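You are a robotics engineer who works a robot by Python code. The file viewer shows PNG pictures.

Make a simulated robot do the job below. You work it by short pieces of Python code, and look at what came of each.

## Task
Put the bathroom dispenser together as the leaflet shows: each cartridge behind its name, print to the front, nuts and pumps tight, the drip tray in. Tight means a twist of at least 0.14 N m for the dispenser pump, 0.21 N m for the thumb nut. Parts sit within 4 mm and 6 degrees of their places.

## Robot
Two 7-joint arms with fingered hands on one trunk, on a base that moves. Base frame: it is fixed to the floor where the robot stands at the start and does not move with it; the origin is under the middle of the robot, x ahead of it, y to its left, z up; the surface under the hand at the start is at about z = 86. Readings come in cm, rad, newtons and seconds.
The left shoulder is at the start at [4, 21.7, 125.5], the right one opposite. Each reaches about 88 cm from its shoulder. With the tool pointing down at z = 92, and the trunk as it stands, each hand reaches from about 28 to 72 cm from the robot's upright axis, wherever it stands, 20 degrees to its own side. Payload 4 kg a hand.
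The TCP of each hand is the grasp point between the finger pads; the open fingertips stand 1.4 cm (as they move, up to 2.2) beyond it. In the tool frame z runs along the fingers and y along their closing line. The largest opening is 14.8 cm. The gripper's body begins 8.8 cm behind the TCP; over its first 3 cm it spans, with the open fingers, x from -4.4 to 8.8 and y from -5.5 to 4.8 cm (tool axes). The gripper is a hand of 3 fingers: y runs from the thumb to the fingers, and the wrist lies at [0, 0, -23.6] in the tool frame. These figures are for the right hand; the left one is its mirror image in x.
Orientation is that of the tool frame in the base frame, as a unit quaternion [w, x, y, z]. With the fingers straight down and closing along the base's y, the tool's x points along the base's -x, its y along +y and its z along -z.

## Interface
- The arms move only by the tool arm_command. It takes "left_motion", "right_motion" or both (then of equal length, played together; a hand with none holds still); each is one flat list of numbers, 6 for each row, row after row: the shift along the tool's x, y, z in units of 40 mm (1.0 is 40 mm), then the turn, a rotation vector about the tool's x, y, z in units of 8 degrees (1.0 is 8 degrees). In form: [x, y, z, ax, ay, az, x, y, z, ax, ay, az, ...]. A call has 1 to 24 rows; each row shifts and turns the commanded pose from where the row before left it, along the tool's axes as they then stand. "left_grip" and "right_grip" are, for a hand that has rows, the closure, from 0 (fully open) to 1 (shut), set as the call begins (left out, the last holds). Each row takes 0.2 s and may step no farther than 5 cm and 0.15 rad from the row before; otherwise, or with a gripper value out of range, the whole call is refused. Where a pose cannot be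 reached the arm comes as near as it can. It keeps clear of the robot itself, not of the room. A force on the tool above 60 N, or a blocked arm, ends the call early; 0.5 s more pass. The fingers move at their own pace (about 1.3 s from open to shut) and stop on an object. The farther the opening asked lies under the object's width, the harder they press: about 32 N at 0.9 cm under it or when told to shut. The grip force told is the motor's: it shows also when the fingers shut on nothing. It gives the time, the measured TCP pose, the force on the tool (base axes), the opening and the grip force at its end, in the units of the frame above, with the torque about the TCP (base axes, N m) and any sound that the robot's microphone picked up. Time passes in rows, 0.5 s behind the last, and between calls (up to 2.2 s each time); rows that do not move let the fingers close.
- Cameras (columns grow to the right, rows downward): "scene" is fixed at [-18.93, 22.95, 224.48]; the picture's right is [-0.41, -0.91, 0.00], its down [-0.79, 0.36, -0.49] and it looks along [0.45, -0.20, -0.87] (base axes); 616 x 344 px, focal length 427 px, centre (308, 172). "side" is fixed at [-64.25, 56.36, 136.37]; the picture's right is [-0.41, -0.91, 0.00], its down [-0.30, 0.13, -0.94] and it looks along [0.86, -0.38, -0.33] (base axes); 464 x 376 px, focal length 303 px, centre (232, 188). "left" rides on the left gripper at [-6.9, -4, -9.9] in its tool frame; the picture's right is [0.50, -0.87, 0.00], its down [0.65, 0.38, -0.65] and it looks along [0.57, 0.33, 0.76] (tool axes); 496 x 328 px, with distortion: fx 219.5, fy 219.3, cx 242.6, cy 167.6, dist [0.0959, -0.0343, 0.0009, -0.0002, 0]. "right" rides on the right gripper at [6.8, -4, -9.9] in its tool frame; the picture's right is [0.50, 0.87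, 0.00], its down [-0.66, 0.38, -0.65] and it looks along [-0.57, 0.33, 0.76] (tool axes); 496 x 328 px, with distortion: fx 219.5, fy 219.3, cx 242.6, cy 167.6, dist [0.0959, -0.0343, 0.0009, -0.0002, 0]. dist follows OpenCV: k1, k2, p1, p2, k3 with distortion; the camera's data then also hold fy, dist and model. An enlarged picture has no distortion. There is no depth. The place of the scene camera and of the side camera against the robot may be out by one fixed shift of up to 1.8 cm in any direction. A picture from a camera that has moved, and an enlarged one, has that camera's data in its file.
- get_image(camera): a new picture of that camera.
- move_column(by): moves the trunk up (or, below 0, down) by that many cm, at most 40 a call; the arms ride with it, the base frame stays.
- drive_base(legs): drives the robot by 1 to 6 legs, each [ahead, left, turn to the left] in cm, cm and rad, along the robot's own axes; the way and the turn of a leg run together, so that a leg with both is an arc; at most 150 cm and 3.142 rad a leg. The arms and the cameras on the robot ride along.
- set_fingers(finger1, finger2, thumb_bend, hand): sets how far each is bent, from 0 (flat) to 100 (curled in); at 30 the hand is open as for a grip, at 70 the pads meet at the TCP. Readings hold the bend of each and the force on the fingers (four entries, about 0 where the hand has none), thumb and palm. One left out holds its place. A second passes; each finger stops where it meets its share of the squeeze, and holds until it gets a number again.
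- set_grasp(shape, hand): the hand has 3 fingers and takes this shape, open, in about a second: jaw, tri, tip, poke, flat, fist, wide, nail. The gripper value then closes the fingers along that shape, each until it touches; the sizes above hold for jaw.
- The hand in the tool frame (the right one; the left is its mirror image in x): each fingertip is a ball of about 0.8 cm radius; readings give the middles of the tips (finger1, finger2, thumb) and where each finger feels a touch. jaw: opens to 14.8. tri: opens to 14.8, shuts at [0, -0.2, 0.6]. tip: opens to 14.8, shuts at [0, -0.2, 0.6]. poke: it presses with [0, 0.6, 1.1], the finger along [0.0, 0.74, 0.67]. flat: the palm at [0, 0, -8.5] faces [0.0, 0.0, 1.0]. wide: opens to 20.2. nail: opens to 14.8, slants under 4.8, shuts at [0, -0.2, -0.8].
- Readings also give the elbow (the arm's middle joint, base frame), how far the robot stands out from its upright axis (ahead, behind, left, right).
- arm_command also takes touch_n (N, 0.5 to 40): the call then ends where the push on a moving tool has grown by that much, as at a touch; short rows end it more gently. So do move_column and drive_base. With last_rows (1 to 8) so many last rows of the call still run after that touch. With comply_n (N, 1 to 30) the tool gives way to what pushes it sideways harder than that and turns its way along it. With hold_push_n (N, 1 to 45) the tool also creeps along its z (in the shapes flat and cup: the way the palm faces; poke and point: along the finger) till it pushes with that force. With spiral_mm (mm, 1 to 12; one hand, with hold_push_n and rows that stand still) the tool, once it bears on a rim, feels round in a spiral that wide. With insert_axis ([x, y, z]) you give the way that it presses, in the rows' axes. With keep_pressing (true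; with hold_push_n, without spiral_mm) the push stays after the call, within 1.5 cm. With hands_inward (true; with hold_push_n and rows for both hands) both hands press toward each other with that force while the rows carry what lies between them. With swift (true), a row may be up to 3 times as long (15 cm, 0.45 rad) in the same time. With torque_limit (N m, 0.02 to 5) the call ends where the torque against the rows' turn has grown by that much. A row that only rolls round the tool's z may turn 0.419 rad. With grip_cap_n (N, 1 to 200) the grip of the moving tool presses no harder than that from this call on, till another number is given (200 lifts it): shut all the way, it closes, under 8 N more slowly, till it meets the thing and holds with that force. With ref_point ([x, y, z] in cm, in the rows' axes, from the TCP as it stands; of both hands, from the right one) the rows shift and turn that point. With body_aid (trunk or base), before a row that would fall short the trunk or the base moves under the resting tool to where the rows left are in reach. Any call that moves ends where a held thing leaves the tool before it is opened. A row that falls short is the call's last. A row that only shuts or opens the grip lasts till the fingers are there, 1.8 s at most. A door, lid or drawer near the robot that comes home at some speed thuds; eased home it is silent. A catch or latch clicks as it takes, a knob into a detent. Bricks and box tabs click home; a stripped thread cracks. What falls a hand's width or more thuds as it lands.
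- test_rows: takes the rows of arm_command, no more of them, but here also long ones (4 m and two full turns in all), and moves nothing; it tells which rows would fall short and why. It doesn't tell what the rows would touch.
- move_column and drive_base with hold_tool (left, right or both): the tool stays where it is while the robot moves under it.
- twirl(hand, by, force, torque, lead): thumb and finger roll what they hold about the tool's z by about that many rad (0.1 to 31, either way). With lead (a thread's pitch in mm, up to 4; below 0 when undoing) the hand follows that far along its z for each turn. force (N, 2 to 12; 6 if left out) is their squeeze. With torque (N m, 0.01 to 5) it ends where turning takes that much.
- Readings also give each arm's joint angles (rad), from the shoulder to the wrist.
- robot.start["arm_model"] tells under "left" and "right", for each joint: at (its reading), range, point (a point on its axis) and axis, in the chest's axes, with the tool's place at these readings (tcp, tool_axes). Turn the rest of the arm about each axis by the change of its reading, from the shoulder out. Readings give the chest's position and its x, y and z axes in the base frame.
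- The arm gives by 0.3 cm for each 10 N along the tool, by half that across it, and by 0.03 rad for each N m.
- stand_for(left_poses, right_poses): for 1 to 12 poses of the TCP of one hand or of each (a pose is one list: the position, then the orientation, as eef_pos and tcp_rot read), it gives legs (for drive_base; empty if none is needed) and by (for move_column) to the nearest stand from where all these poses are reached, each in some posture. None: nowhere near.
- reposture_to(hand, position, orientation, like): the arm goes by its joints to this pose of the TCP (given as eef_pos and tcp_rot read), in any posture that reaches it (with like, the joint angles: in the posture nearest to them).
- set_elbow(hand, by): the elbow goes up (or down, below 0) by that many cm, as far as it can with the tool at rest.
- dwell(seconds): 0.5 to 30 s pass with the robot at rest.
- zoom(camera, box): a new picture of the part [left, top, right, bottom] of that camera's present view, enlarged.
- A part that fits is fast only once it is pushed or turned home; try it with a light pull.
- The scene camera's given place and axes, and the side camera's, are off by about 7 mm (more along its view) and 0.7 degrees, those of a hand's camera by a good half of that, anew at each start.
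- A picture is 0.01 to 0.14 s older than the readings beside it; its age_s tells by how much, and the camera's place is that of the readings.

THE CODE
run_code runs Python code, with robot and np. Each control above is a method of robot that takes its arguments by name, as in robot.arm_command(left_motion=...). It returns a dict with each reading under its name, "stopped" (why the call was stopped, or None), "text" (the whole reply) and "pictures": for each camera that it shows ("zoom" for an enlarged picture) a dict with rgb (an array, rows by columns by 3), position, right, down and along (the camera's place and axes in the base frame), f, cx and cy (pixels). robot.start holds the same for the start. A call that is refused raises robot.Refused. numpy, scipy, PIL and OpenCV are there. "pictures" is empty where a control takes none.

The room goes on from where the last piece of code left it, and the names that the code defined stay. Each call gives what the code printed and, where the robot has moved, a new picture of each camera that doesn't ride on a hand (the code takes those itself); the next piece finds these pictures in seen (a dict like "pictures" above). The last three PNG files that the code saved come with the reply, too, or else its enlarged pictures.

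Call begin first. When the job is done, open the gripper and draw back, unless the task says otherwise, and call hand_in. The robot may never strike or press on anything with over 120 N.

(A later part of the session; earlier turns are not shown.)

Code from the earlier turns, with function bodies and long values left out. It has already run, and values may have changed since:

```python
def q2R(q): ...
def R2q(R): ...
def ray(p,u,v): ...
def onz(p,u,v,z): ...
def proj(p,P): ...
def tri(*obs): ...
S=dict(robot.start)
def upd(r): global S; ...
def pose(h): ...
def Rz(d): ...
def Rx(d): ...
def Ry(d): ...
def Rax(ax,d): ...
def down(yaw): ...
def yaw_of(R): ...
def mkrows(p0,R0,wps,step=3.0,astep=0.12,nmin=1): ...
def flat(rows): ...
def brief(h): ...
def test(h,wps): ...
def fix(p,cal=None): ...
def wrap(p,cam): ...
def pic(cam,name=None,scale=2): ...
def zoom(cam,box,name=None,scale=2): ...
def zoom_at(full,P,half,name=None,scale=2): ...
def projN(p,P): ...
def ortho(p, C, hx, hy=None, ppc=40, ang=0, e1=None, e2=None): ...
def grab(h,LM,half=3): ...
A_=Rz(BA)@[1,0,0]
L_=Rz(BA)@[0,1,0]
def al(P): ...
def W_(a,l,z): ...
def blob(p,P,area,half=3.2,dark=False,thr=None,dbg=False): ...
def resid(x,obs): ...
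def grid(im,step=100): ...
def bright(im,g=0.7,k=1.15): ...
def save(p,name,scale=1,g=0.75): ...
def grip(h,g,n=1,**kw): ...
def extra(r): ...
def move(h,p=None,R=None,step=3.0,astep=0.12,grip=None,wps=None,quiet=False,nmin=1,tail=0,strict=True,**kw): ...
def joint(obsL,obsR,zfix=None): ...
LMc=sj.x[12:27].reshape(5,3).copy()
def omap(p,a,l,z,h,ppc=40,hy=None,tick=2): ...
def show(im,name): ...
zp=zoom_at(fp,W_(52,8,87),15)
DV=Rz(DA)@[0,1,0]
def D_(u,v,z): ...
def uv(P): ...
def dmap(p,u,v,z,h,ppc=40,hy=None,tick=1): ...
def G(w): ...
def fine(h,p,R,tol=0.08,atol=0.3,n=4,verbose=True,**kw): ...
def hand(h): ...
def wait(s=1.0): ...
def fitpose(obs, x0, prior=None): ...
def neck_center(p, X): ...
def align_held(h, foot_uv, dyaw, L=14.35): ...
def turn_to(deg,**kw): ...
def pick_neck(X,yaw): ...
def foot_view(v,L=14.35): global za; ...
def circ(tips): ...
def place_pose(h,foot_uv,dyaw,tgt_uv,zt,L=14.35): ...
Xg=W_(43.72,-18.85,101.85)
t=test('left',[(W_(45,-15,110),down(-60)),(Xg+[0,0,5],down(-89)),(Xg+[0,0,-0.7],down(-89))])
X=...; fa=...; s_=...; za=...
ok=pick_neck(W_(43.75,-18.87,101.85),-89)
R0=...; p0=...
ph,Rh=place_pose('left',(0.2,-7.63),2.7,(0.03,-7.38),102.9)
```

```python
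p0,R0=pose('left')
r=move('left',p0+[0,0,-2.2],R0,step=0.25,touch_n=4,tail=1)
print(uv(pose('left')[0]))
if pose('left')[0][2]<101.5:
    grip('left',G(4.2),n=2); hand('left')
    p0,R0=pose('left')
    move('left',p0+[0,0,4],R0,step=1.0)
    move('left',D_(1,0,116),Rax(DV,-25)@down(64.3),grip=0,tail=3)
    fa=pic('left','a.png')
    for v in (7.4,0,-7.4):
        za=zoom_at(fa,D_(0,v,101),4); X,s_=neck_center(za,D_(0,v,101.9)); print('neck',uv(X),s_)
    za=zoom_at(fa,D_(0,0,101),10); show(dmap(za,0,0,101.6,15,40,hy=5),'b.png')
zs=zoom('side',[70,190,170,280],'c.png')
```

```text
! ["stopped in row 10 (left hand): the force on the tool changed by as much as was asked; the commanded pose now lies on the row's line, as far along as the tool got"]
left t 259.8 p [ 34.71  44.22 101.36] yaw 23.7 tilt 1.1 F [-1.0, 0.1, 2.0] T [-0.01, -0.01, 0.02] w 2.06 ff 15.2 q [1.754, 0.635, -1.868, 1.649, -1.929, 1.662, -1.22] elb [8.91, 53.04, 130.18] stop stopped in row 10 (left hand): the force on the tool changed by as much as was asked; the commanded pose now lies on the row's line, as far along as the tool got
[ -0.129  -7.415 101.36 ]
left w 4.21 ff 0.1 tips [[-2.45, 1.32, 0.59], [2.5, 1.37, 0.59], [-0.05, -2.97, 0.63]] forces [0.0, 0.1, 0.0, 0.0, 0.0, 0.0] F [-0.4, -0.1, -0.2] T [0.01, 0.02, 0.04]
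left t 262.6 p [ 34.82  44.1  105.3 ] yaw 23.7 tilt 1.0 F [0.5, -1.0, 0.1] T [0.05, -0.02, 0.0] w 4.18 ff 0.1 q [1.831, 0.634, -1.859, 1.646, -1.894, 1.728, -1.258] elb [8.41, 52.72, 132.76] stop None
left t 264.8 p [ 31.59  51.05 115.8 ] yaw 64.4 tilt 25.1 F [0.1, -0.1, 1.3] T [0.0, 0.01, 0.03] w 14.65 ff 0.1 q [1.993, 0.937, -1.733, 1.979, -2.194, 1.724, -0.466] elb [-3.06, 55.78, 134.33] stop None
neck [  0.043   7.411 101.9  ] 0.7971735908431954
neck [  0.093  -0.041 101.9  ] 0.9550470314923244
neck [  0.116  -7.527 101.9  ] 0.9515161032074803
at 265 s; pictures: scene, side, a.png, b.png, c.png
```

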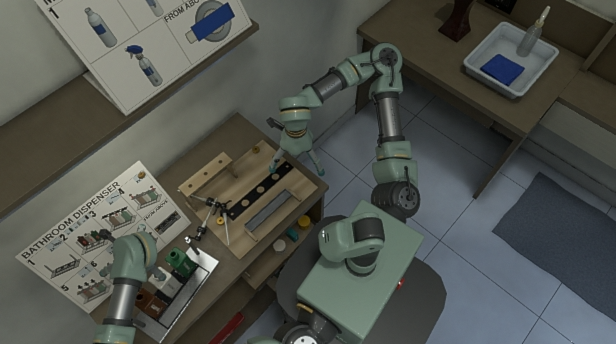

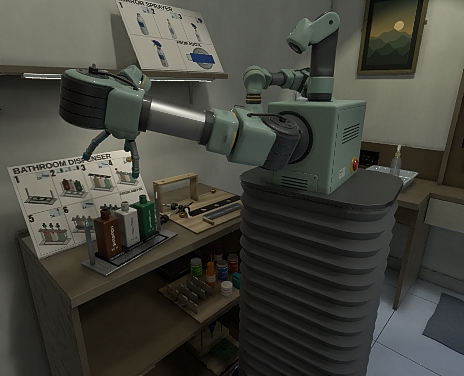

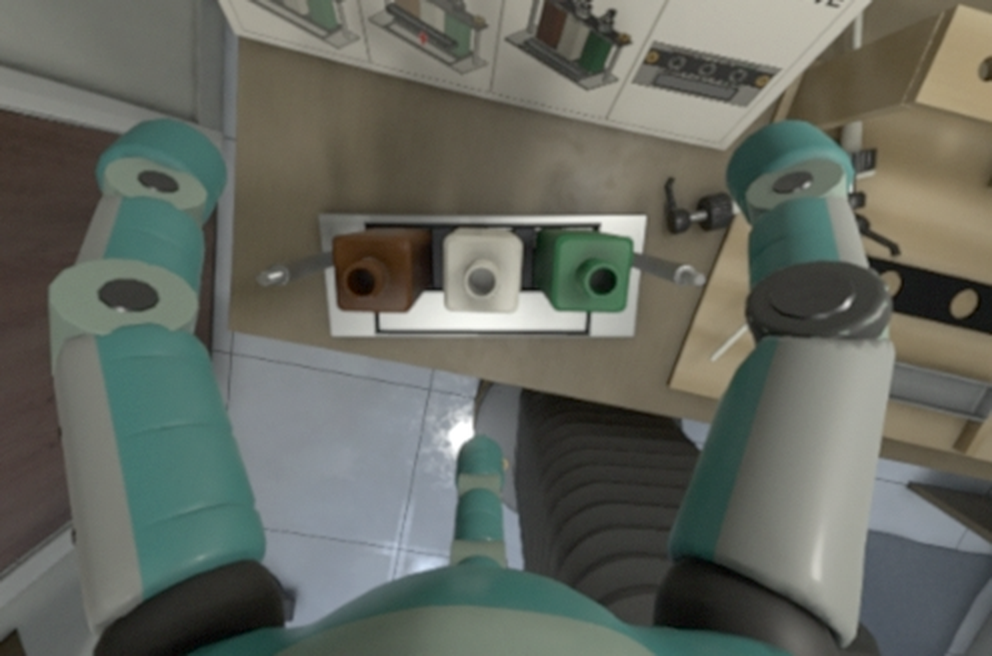

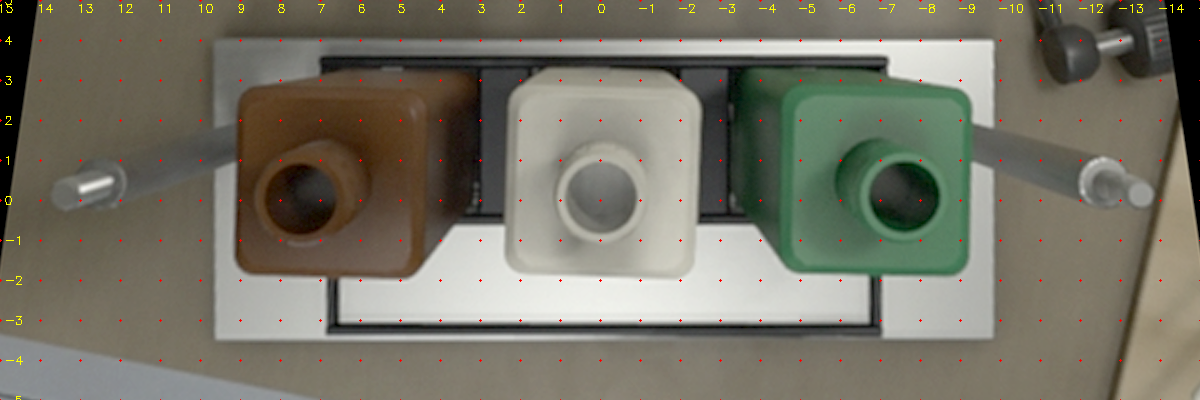

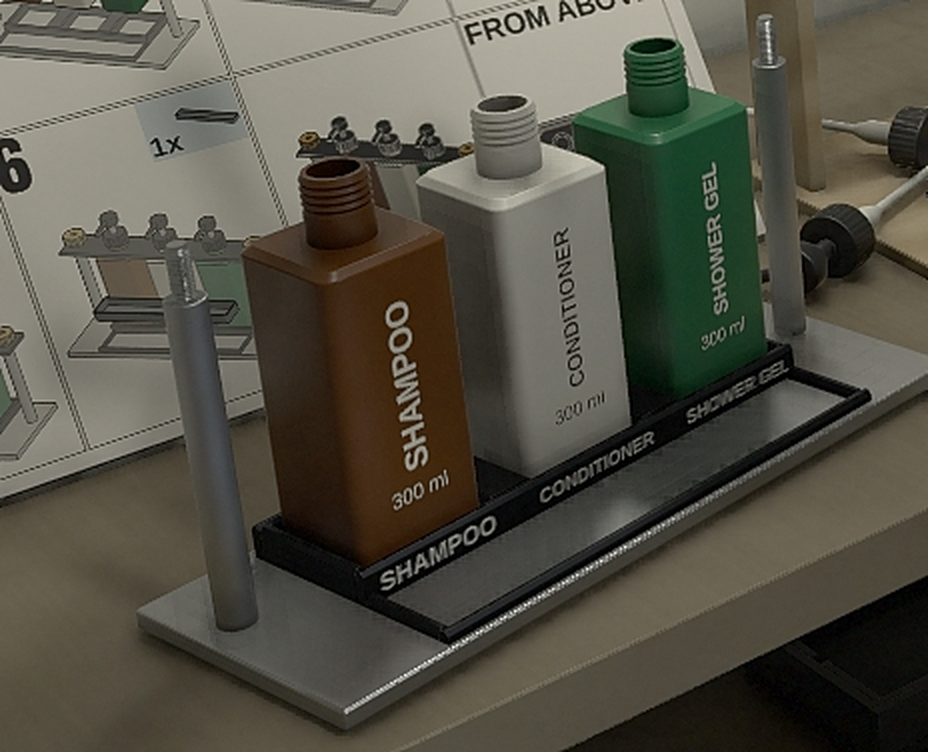

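```python
move('right',[42,-12,118],pose('right')[1],strict=False)
move('left',W_(51,14,113),Rax(L_,-20)@down(52),astep=0.14,grip=0)
turn_to(15,hold_tool='left')
move('left',W_(54,10,108),Rax(L_,-30)@down(52),tail=3)
h1=pic('left'); k1=zoom_at(h1,W_(55,10,88),11,'a.png')
move('left',W_(49,2,104),Rax(A_,10)@down(-50),astep=0.14,tail=3)
h2=pic('left','c.png'); k2=zoom_at(h2,W_(55,10,88),9,'b.png')
```

```text
right t 267.2 p [ 41.99 -11.96 117.99] yaw -179.2 tilt 0.1 F [0.4, -1.2, -0.3] T [0.04, 0.02, -0.01] w 14.69 ff 0.1 q [2.374, 1.227, -1.845, 2.334, -1.796, 2.155, -0.682] elb [41.06, -39.39, 135.57] stop None
left t 269.6 p [ 42.01  32.23 113.12] yaw 52.3 tilt 19.9 F [-0.3, 0.0, 0.2] T [0.01, -0.01, 0.03] w 14.65 ff 0.1 q [1.878, 0.442, -1.655, 1.866, -2.15, 1.717, -0.286] elb [14.13, 48.66, 135.33] stop None
[] None [-0.14, -0.04, 0.259]
left t 274.5 p [ 46.37  29.45 108.16] yaw 52.2 tilt 30.0 F [0.0, -0.3, -0.6] T [0.01, -0.01, -0.04] w 14.65 ff 0.1 q [1.819, 0.674, -1.77, 2.136, -2.492, 1.733, 0.056] elb [21.41, 49.49, 132.35] stop None
left t 278.0 p [ 44.56  20.32 103.83] yaw -49.9 tilt 10.2 F [0.5, -0.2, -0.3] T [-0.01, 0.03, 0.01] w 14.65 ff 0.0 q [1.899, 0.272, -1.988, 1.681, -1.81, 1.681, -1.915] elb [29.61, 37.87, 135.88] stop None
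at 278 s; pictures: scene, side, a.png, c.png, b.png
```

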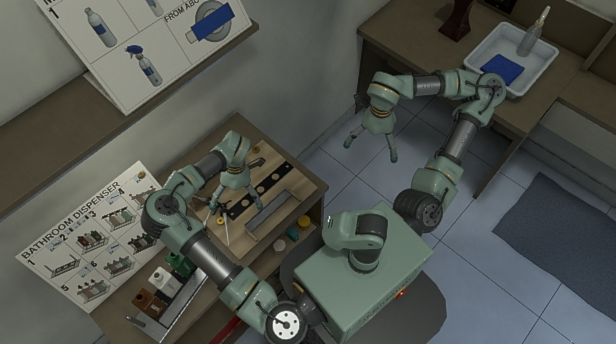

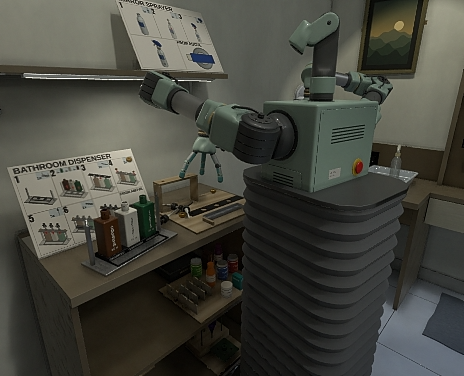

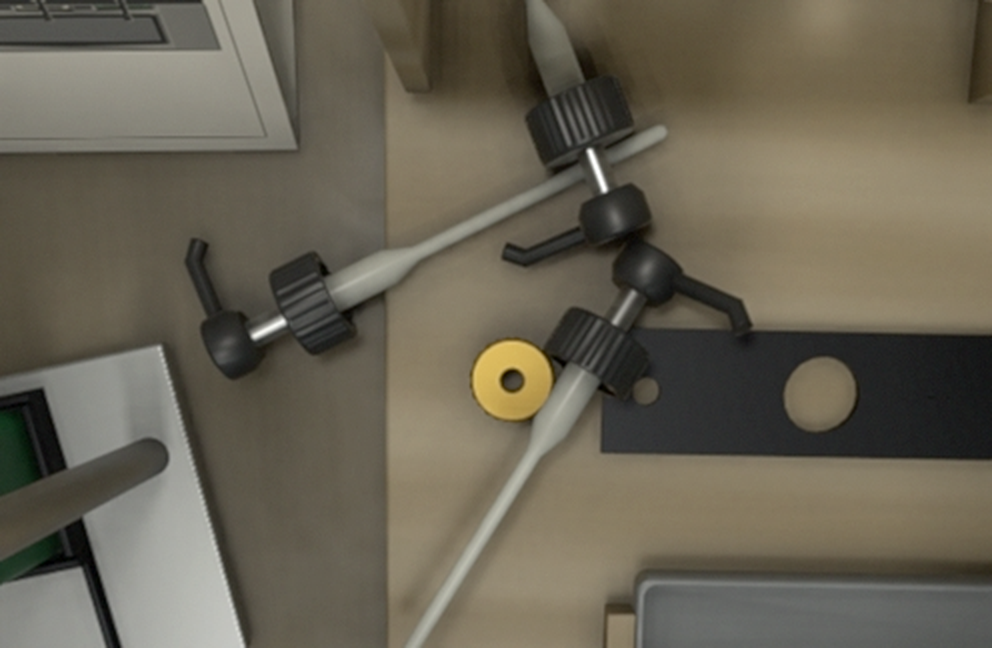

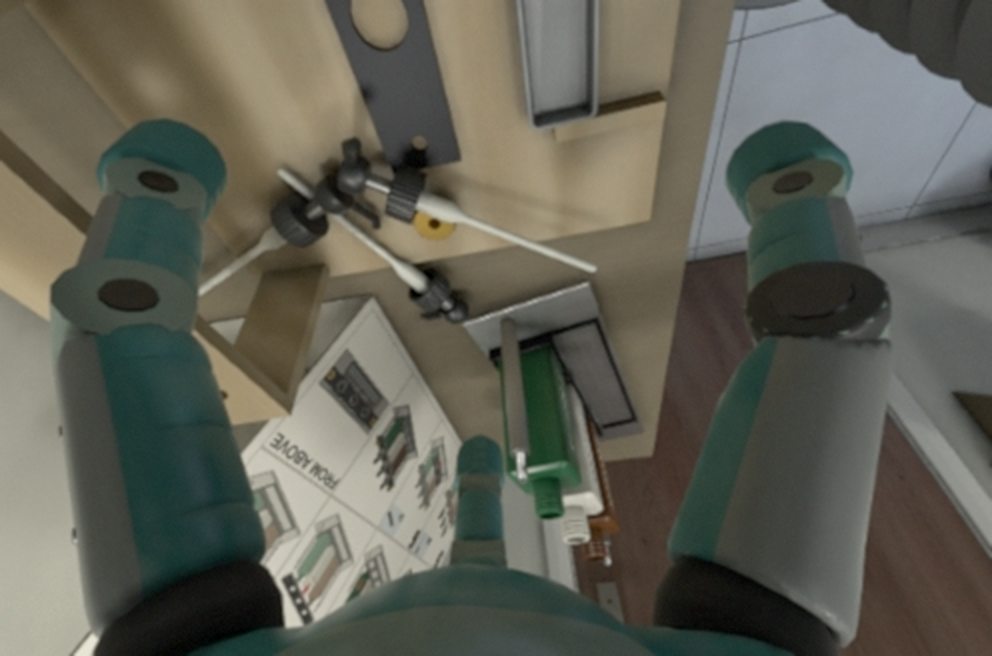

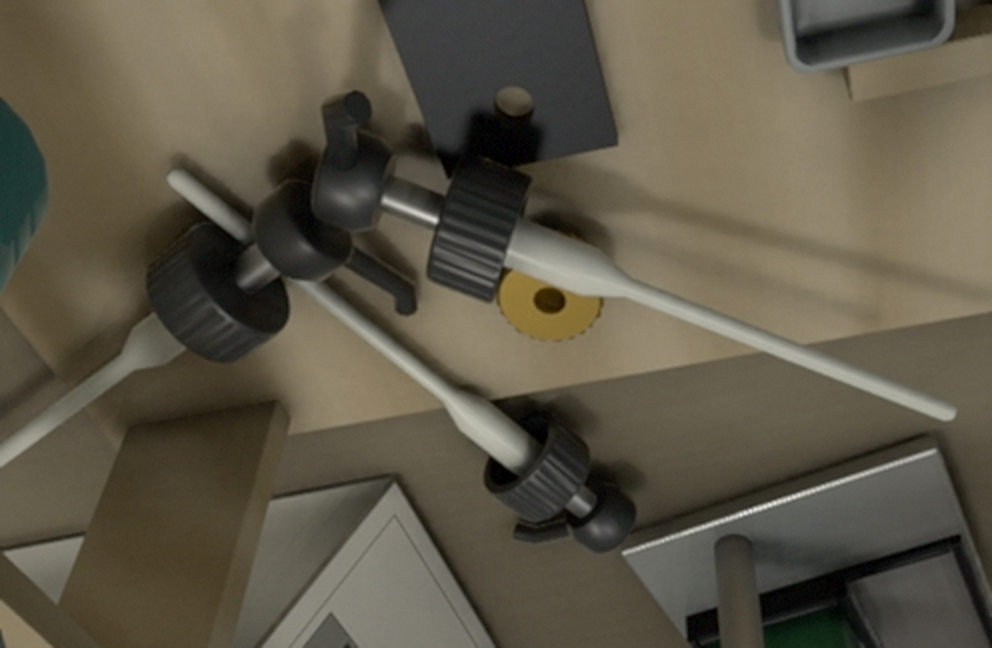

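```python
zp=fix(zp)
def T2(*o):
    X,e=tri(*[(p,u/2,v/2) for p,u,v in o]); return X,e
pts={
'A head':((k1,647,274),(k2,354,180)),'A collar':((k1,597,354),(k2,479,229)),'A taper':((k1,535,453),(k2,630,287)),'A tip':((h1,0,0),),'A spout':((k1,742,327),(k2,355,104)),
'B head':((k1,616,215),(k2,302,230)),'B collar':((k1,580,123),(k2,218,292)),'B spout':((k1,508,252),(k2,405,305)),
'C head':((k1,232,345),(k2,602,519)),'C collar':((k1,312,303),(k2,538,469)),'C taper':((k1,418,251),(k2,450,397)),'C tip':((k1,662,131),(k2,175,179)),'C spout':((k1,199,243),(k2,520,532)),
'nut1':((k1,512,380),(k2,549,300))}
PT={}
for n,o in pts.items():
    if len(o)>1: X,e=T2(*o); PT[n]=X; print(n,al(X),e.max().round(2))
u_=proj(zp,W_(42,14.2,87.5)); X,e=tri((zp,*u_),(k2,951/2,414/2)); PT['A tip']=X; print('A tip',al(X),e)
for k in 'ABC':
    d=PT[k+' collar']-PT[k+' head']; print(k,np.linalg.norm(d),al(d/np.linalg.norm(d)))
for k in 'AC':
    d=PT[k+' tip']-PT[k+' collar']; print(k,np.linalg.norm(d),al(d/np.linalg.norm(d)))
show(omap(k1,55,10,88.4,11,50,hy=9,tick=1),'a.png')
zoom('side',[150,195,205,235],'b.png')
```

```text
A head [56.526  5.052 88.573] 0.02
A collar [53.967  6.673 89.074] 0.02
A taper [50.757  8.701 89.674] 0.01
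A spout [54.931  2.374 90.717] 0.05
B head [58.391  6.095 88.422] 0.01
B collar [61.256  7.292 88.432] 0.05
B spout [57.268  9.57  87.251] 0.03
C head [54.136 18.93  87.638] 0.02
C collar [55.529 16.186 87.606] 0.0
C taper [57.184 12.619 87.669] 0.07
C tip [61.113  4.562 87.58 ] 0.01
C spout [57.532 20.277 86.292] 0.01
nut1 [53.065  9.432 88.528] 0.03
A tip [43.234 13.289 91.398] [0.032 0.032]
A 3.071037231684351 [-0.833  0.528  0.163]
B 3.105417165856644 [0.923 0.386 0.003]
C 3.07804511184596 [ 0.453 -0.892 -0.01 ]
A 12.820106569990221 [-0.837  0.516  0.181]
C 12.895249110051347 [ 0.433 -0.901 -0.002]
at 278 s; pictures: a.png, b.png
```

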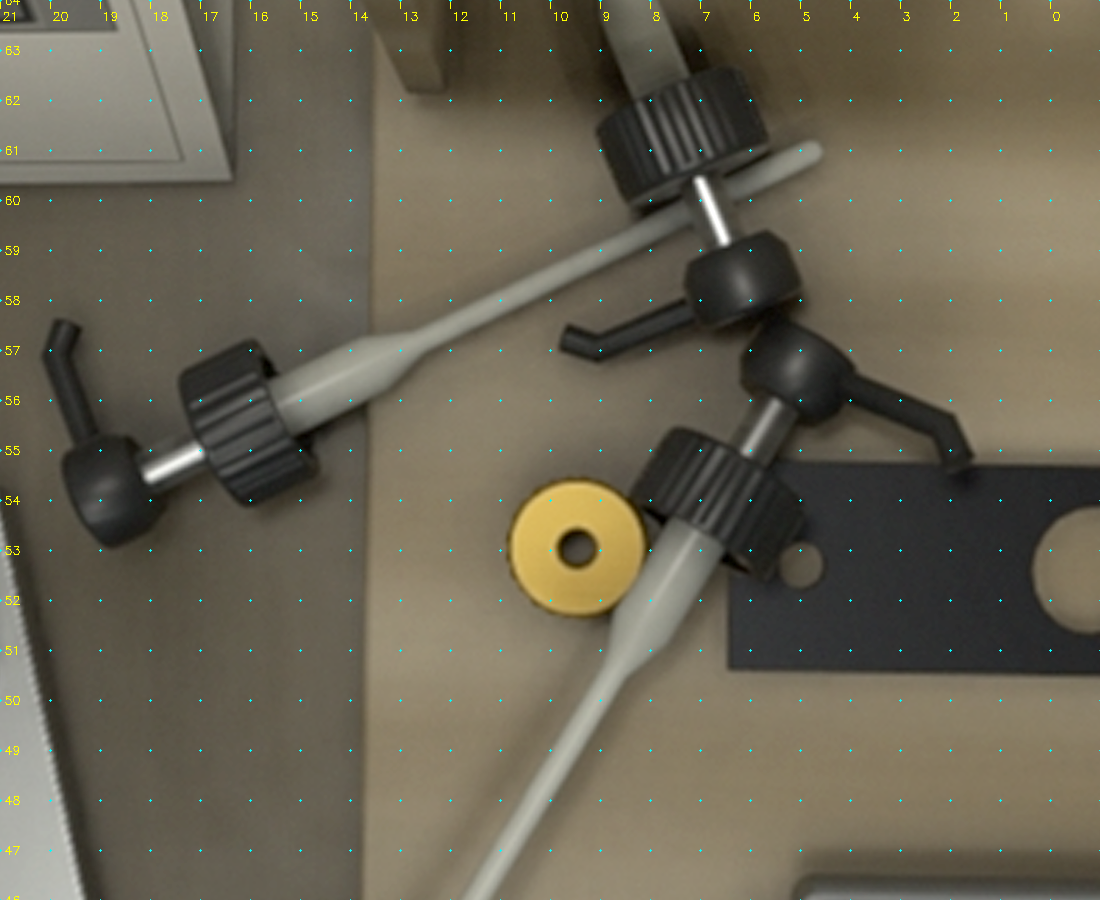

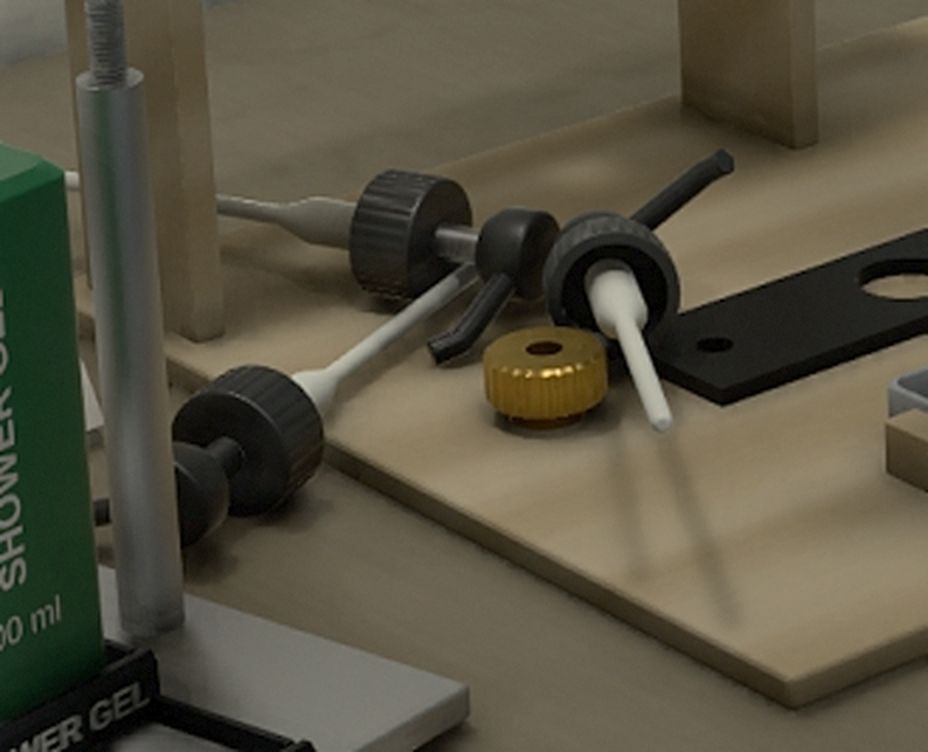

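```python
move('left',W_(50,-6,104),down(23),astep=0.14,grip=G(7.5),tail=3)
hand('left'); print(S['left_bend'])
for a in [dict(finger1=54,finger2=54,thumb_bend=52),dict(thumb_bend=56),dict(thumb_bend=60),dict(thumb_bend=66)]:
    r=upd(robot.set_fingers(hand='left',**a)); print(a,extra(r),S['left_bend'],S['left_fingertips'],S['left_grip_width'])
upd(robot.set_grasp(shape='nail',hand='left'))
for w in (8,7,6.5,6,5.5,5,4.5):
    grip('left',G(w),n=2); print(w,S['left_grip_width'],S['left_bend'],S['left_fingertips'])
zoom('side',[180,130,240,200],'c.png')
```

```text
left t 280.6 p [ 48.74  13.05 103.98] yaw 22.8 tilt 0.0 F [-0.4, 0.8, -0.7] T [0.01, -0.03, 0.03] w 7.45 ff 0.0 q [1.78, 0.199, -1.803, 1.543, -1.862, 1.662, -0.632] elb [31.68, 35.52, 132.14] stop None
left w 7.45 ff 0.0 tips [[-3.93, 2.36, 0.57], [3.95, 2.23, 0.65], [-0.07, -4.49, 0.59]] forces [0.0, 0.0, 0.0, 0.0, 0.0, 0.1] F [-0.4, 0.8, -0.7] T [0.01, -0.03, 0.03]
[50.0, 50.0, 50.0]
{'finger1': 54, 'finger2': 54, 'thumb_bend': 52} [] [54.0, 54.0, 52.0] [[-3.3, 1.94, 0.64], [3.31, 1.78, 0.59], [-0.04, -4.17, 0.61]] 5.38
{'thumb_bend': 56} [] [54.0, 54.0, 56.0] [[-3.3, 1.94, 0.64], [3.22, 1.88, 0.61], [0.04, -3.46, 0.59]] 4.71
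{'thumb_bend': 60} [] [54.0, 54.0, 60.0] [[-3.3, 1.94, 0.64], [3.22, 1.88, 0.61], [-0.08, -2.72, 0.58]] 4.11
{'thumb_bend': 66} [] [54.0, 54.0, 66.0] [[-3.3, 1.94, 0.64], [3.22, 1.88, 0.61], [-0.03, -1.54, 0.56]] 3.2
8 7.89 [49.0, 49.0, 48.0] [[-4.01, 2.24, 0.54], [4.12, 2.35, 0.58], [-0.01, -4.75, 0.6]]
7 6.99 [51.0, 51.0, 50.0] [[-3.68, 2.11, 0.47], [3.68, 2.16, 0.5], [-0.02, -4.29, 0.51]]
6.5 6.37 [54.0, 54.0, 47.0] [[-3.4, 1.95, 0.22], [3.36, 1.99, 0.06], [0.06, -4.02, 0.22]]
6 5.66 [57.0, 58.0, 44.0] [[-3.03, 1.67, -0.07], [3.05, 1.75, -0.12], [-0.03, -3.67, -0.09]]
5.5 5.66 [57.0, 58.0, 45.0] [[-3.12, 1.86, -0.36], [3.19, 1.8, -0.4], [0.05, -3.59, -0.26]]
5 4.98 [60.0, 60.0, 49.0] [[-2.8, 1.61, -0.68], [2.81, 1.63, -0.66], [0.04, -3.29, -0.7]]
4.5 4.61 [62.0, 62.0, 51.0] [[-2.56, 1.51, -0.76], [2.66, 1.54, -0.87], [0.01, -2.99, -0.86]]
at 293 s; pictures: scene, side, c.png
```

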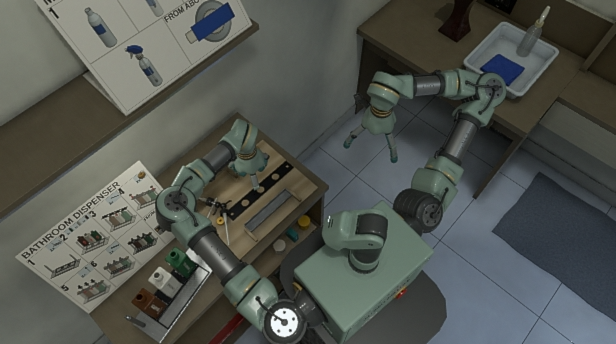

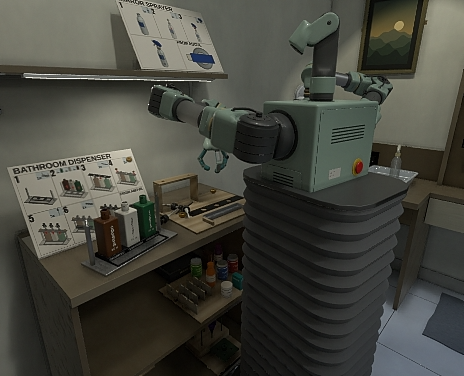

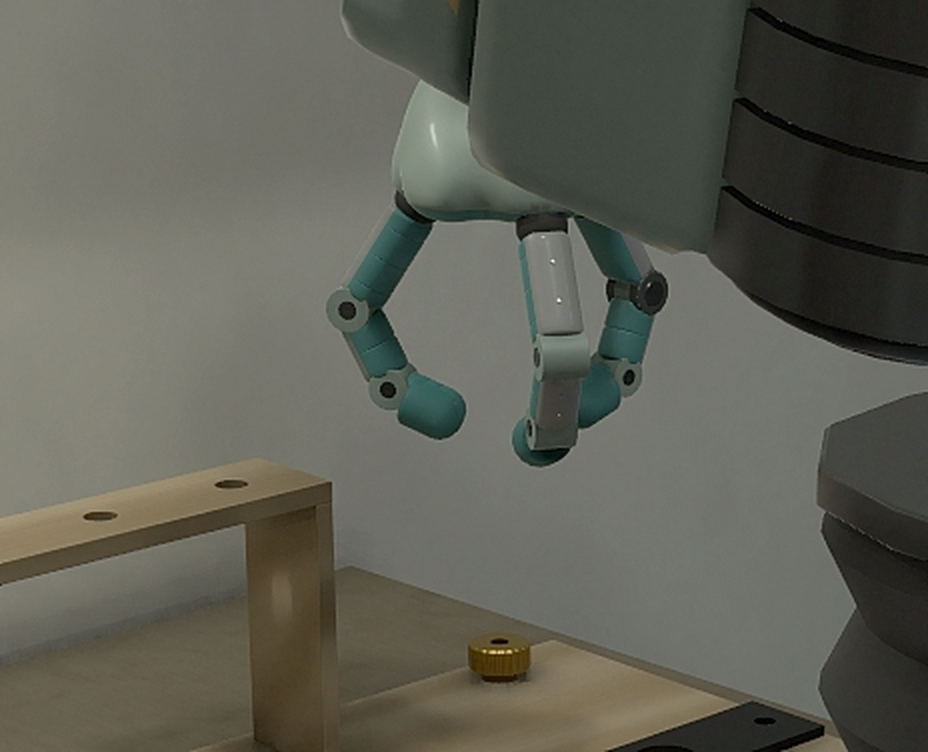

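```python
upd(robot.set_grasp(shape='jaw',hand='left'))
PC=LMc.mean(0); d=LMc[4]-LMc[0]; PA=np.degrees(np.arctan2(d[1],d[0])); print(al(PC),PA)
Rp=down(PA)
pg=PC+Rp@np.array([0,0.9,0]); pg[2]=93
move('left',pg+[0,0,8],Rp,astep=0.14,grip=G(7.6))
move('left',pg,Rp,step=1.5,tail=2); fine('left',pg,Rp)
hand('left')
fa=pic('left','a.png')
HP=[]
for i in range(5):
    c=proj(fa,LMc[i])
    if 10<c[0]<486 and 10<c[1]<318:
        z=zoom_at(fa,LMc[i],2.5); u=blob(z,LMc[i],5.0 if i in(1,2,3) else 0.45,half=2.2 if i in(1,2,3) else 1.3)
        if u is not None: print(i,al(onz(z,*u,87.02))-al(LMc[i]))
show(omap(fa,52.4,-9,87.2,16,36,hy=6,tick=1),'b.png')
```

```text
[52.372 -8.887 87.023] 111.09050744577355
left t 297.0 p [ 51.05  11.24 101.02] yaw 111.3 tilt 0.1 F [-0.3, 0.0, 0.6] T [0.0, -0.04, 0.01] w 7.51 ff 0.1 q [1.637, 0.129, -1.693, 1.408, -2.042, 1.772, 0.833] elb [32.99, 33.15, 127.33] stop None
left t 298.7 p [51.13 11.08 92.85] yaw 111.2 tilt 0.1 F [0.0, 0.6, 0.6] T [-0.03, 0.02, -0.01] w 7.52 ff 0.0 q [1.496, 0.108, -1.74, 1.356, -2.112, 1.655, 0.871] elb [33.29, 32.36, 122.13] stop None
fine 3 err [-0.008  0.114  0.03 ] ang 0.35 F [0.0, -0.6, -0.4]
left w 7.52 ff 0.1 tips [[-3.77, 2.28, 0.64], [3.96, 2.35, 0.6], [-0.03, -4.71, 0.63]] forces [0.0, 0.1, 0.0, 0.0, 0.0, 0.1] F [0.0, -0.6, -0.4] T [-0.02, -0.03, -0.03]
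1 [-0.104 -0.09   0.032]
2 [-0.04  -0.072  0.001]
at 301 s; pictures: scene, side, a.png, b.png
```

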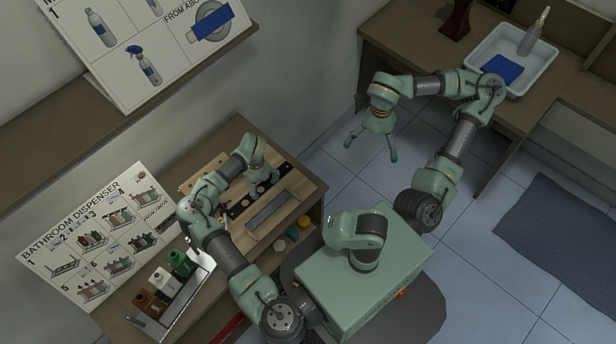

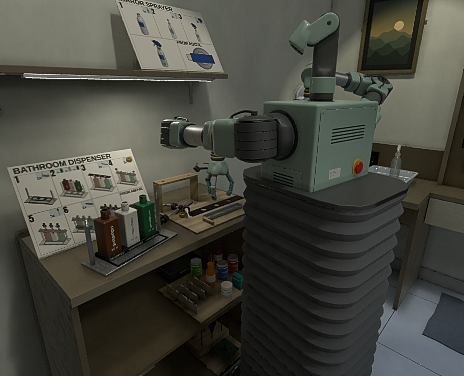

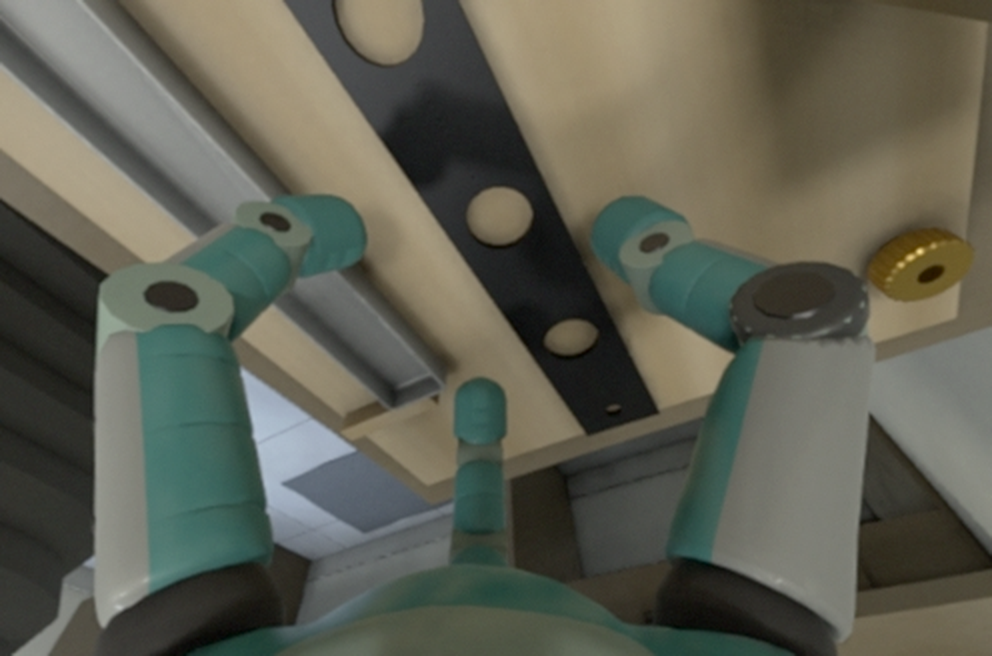

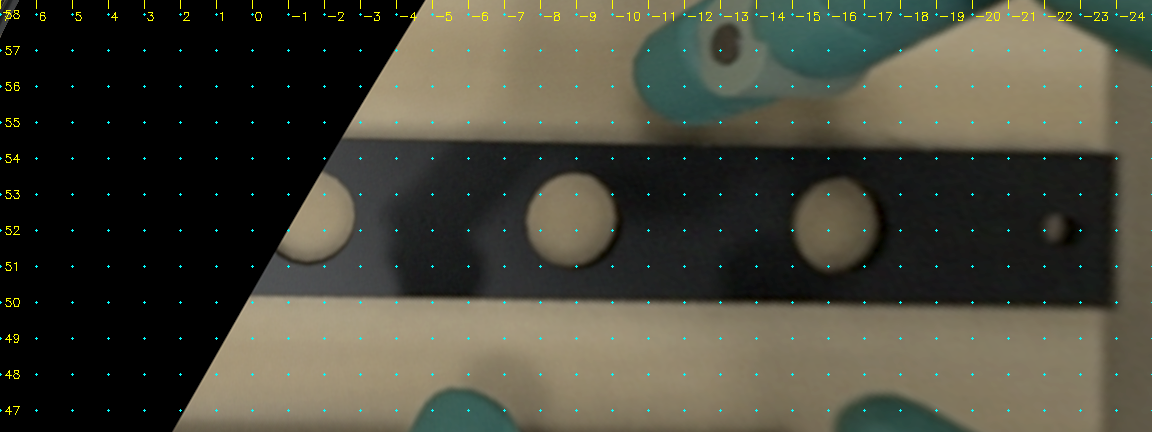

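```python
pg[2]=89.3
move('left',pg,Rp,step=1.0,touch_n=3)
fine('left',pg,Rp,atol=0.25)
p0,R0=pose('left')
r=move('left',p0+[0,0,-1.6],R0,step=0.15,touch_n=3,tail=1)
wait(); hand('left'); print(al(pose('left')[0]))
fa=pic('left','a.png')
zoom('side',[180,170,240,220],'c.png')
```

```text
left t 303.1 p [51.05 11.1  89.27] yaw 111.1 tilt 0.2 F [-0.6, 0.0, 0.7] T [-0.01, 0.0, -0.03] w 7.52 ff 0.1 q [1.433, 0.099, -1.758, 1.319, -2.135, 1.6, 0.874] elb [33.27, 31.69, 119.7] stop None
fine 0 err [ 0.002  0.044 -0.03 ] ang 0.16 F [-0.6, 0.0, 0.7]
   ! ["stopped in row 9 (left hand): the force on the tool changed by as much as was asked; the commanded pose now lies on the row's line, as far along as the tool got"]
left t 305.4 p [50.97 10.98 88.37] yaw 111.1 tilt 0.4 F [0.4, 0.0, 2.0] T [-0.05, 0.0, 0.0] w 7.6 ff 0.1 q [1.415, 0.096, -1.761, 1.307, -2.138, 1.587, 0.874] elb [32.93, 31.72, 119.18] stop stopped in row 9 (left hand): the force on the tool changed by as much as was asked; the commanded pose now lies on the row's line, as far along as the tool got
left w 7.63 ff 0.0 tips [[-4.13, 2.27, 0.45], [4.0, 2.27, 0.58], [-0.03, -4.71, 0.63]] forces [0.0, 0.6, 0.0, 0.0, 0.0, 0.0] F [0.2, 0.3, 0.8] T [-0.02, 0.06, -0.02]
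[51.362 -8.909 88.38 ]
at 307 s; pictures: scene, side, a.png, c.png
```

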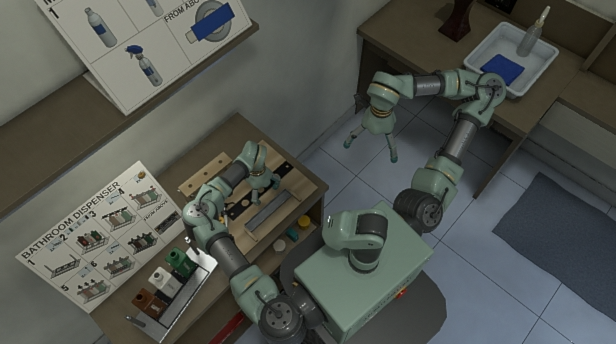

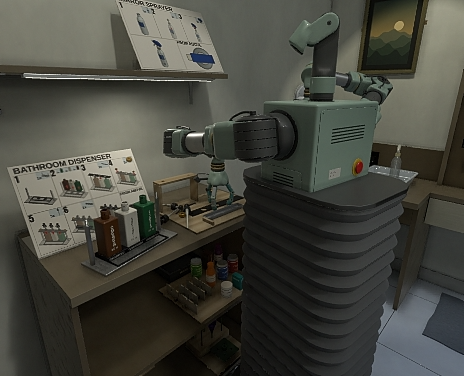

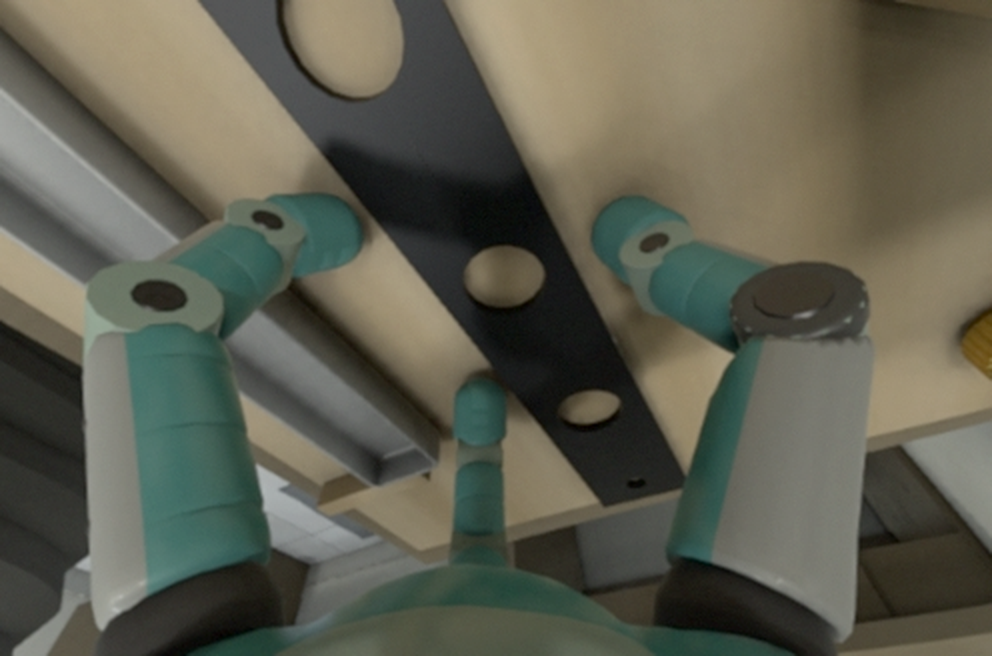

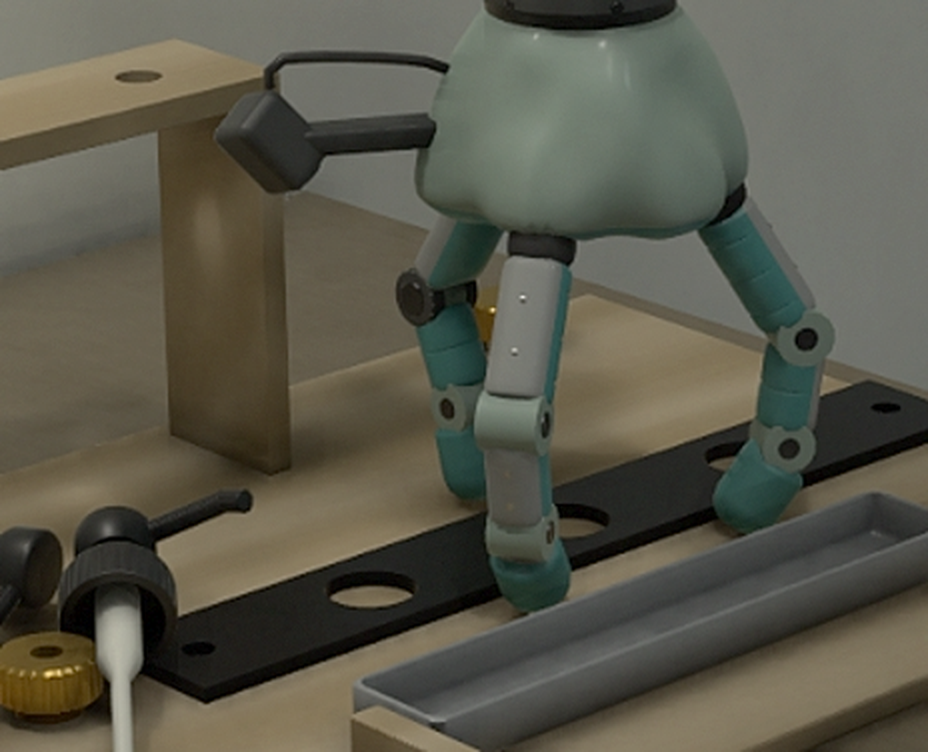

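```python
p0,R0=pose('left')
move('left',p0+[0,0,-0.1],Rp,tail=1,grip_cap_n=20)
r=upd(robot.set_fingers(hand='left',finger1=54,finger2=54,thumb_bend=53)); print(extra(r),S['left_bend']); hand('left')
r=upd(robot.set_fingers(hand='left',thumb_bend=64)); print(extra(r),S['left_bend']); hand('left'); print(S.get('left_touch'))
fa=pic('left','a.png')
zoom('side',[180,170,240,220],'c.png')
```

```text
left t 307.2 p [51.   10.93 88.36] yaw 111.2 tilt 0.5 F [-0.2, 0.3, 2.4] T [-0.03, 0.05, -0.01] w 7.63 ff 0.1 q [1.415, 0.098, -1.763, 1.314, -2.149, 1.581, 0.887] elb [33.02, 31.82, 119.05] stop None
[] [56.0, 51.0, 53.0]
left w 4.85 ff 2.1 tips [[-2.88, 1.71, 0.49], [3.8, 2.27, 0.59], [-0.02, -4.04, 0.7]] forces [2.9, 0.9, 0.1, 0.0, 0.1, 0.1] F [-0.3, 1.1, 3.9] T [0.04, 0.12, -0.03]
[] [55.0, 53.0, 61.0]
left w 4.38 ff 9.4 tips [[-2.91, 1.88, 0.54], [3.3, 1.96, 0.75], [0.0, -3.1, 1.04]] forces [3.8, 2.8, 0.0, 0.1, 11.3, 0.0] F [1.8, 1.0, 7.4] T [0.0, -0.22, 0.03]
[[-3.02, 1.58, 1.54], [3.29, 1.6, 1.45], [0.03, -2.78, 1.38]]
at 310 s; pictures: scene, side, a.png, c.png
```

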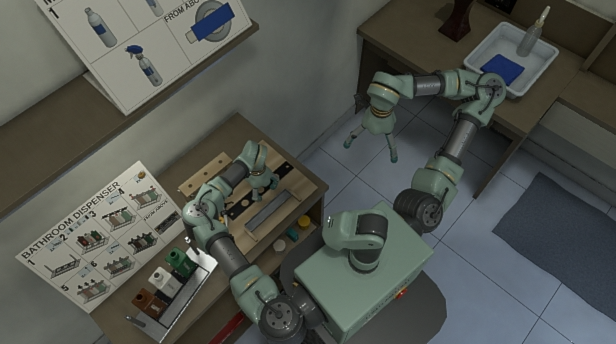

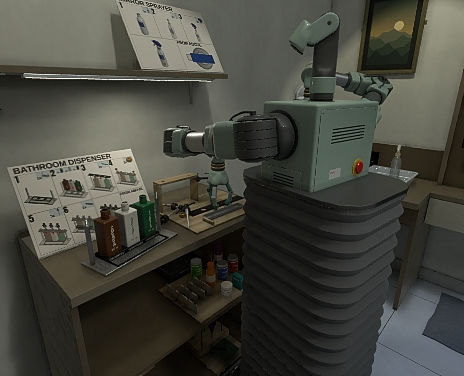

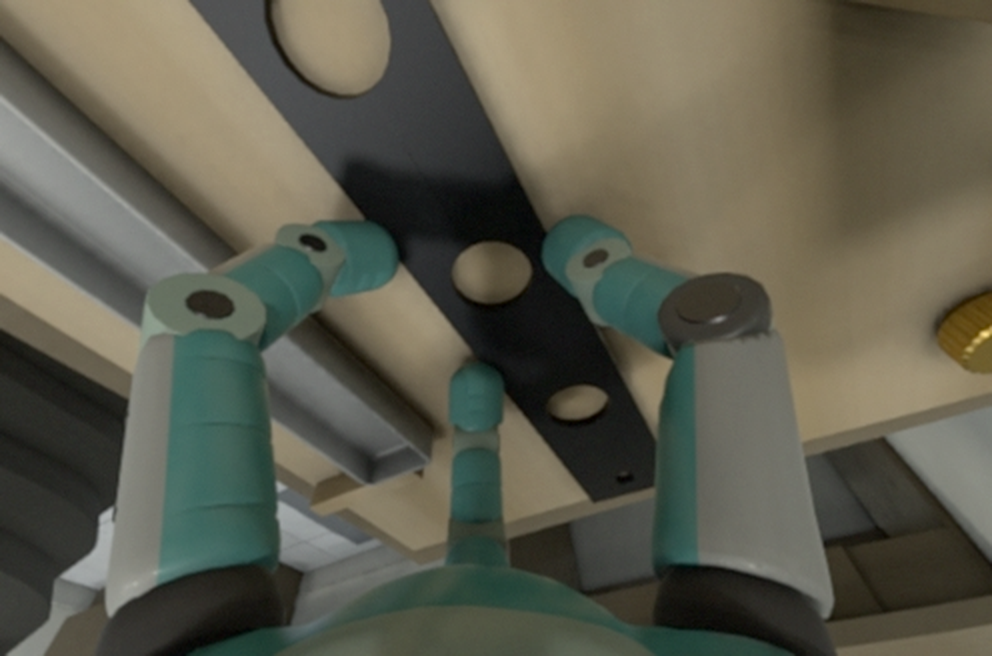

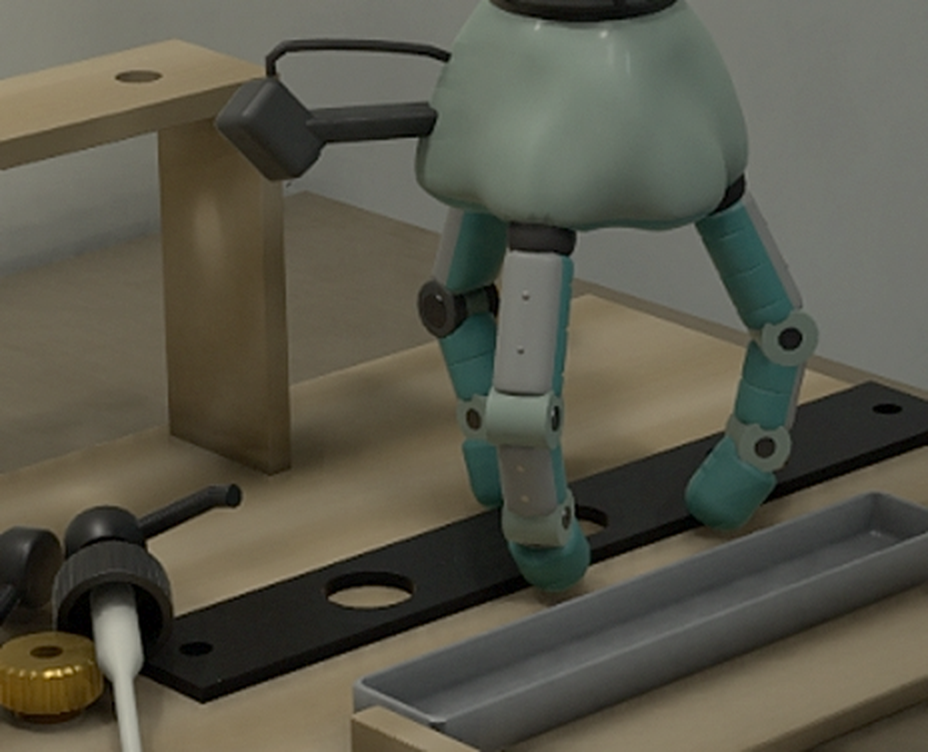

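```python
p0,R0=pose('left'); brief('left')
dirp=-Rz(PA)@np.array([1,0,0])
r=move('left',p0+dirp*4+[0,0,0.05],R0,step=0.4,touch_n=12,tail=2)
hand('left'); print(S.get('left_touch'))
fa=pic('left','a.png')
zoom('side',[150,170,250,240],'c.png')
show(omap(fa,52.4,-17,86.87,14,40,hy=6,tick=1),'b.png')
```

```text
left t 309.6 p [51.36 11.06 88.63] yaw 111.2 tilt 0.9 F [1.8, 1.0, 7.4] T [0.0, -0.22, 0.03] w 4.38 ff 9.4 q [1.421, 0.096, -1.763, 1.314, -2.154, 1.581, 0.89] elb [32.96, 31.84, 119.51] stop None
left t 312.4 p [52.65  7.51 88.8 ] yaw 111.2 tilt 1.0 F [-0.7, 3.8, 11.7] T [0.12, -0.23, 0.04] w 3.93 ff 10.4 q [1.419, -0.016, -1.761, 1.183, -2.136, 1.593, 0.866] elb [34.18, 27.71, 118.96] stop None
left w 3.93 ff 10.4 tips [[-3.04, 2.01, 0.56], [3.18, 1.98, 0.69], [0.03, -2.61, 0.75]] forces [3.1, 2.0, 0.0, 0.0, 15.9, 0.0] F [-0.7, 3.8, 11.7] T [0.12, -0.23, 0.04]
[[-3.16, 1.62, 1.53], [3.52, 1.61, 1.59], [0.03, -2.66, 1.6]]
at 313 s; pictures: scene, side, a.png, c.png, b.png
```

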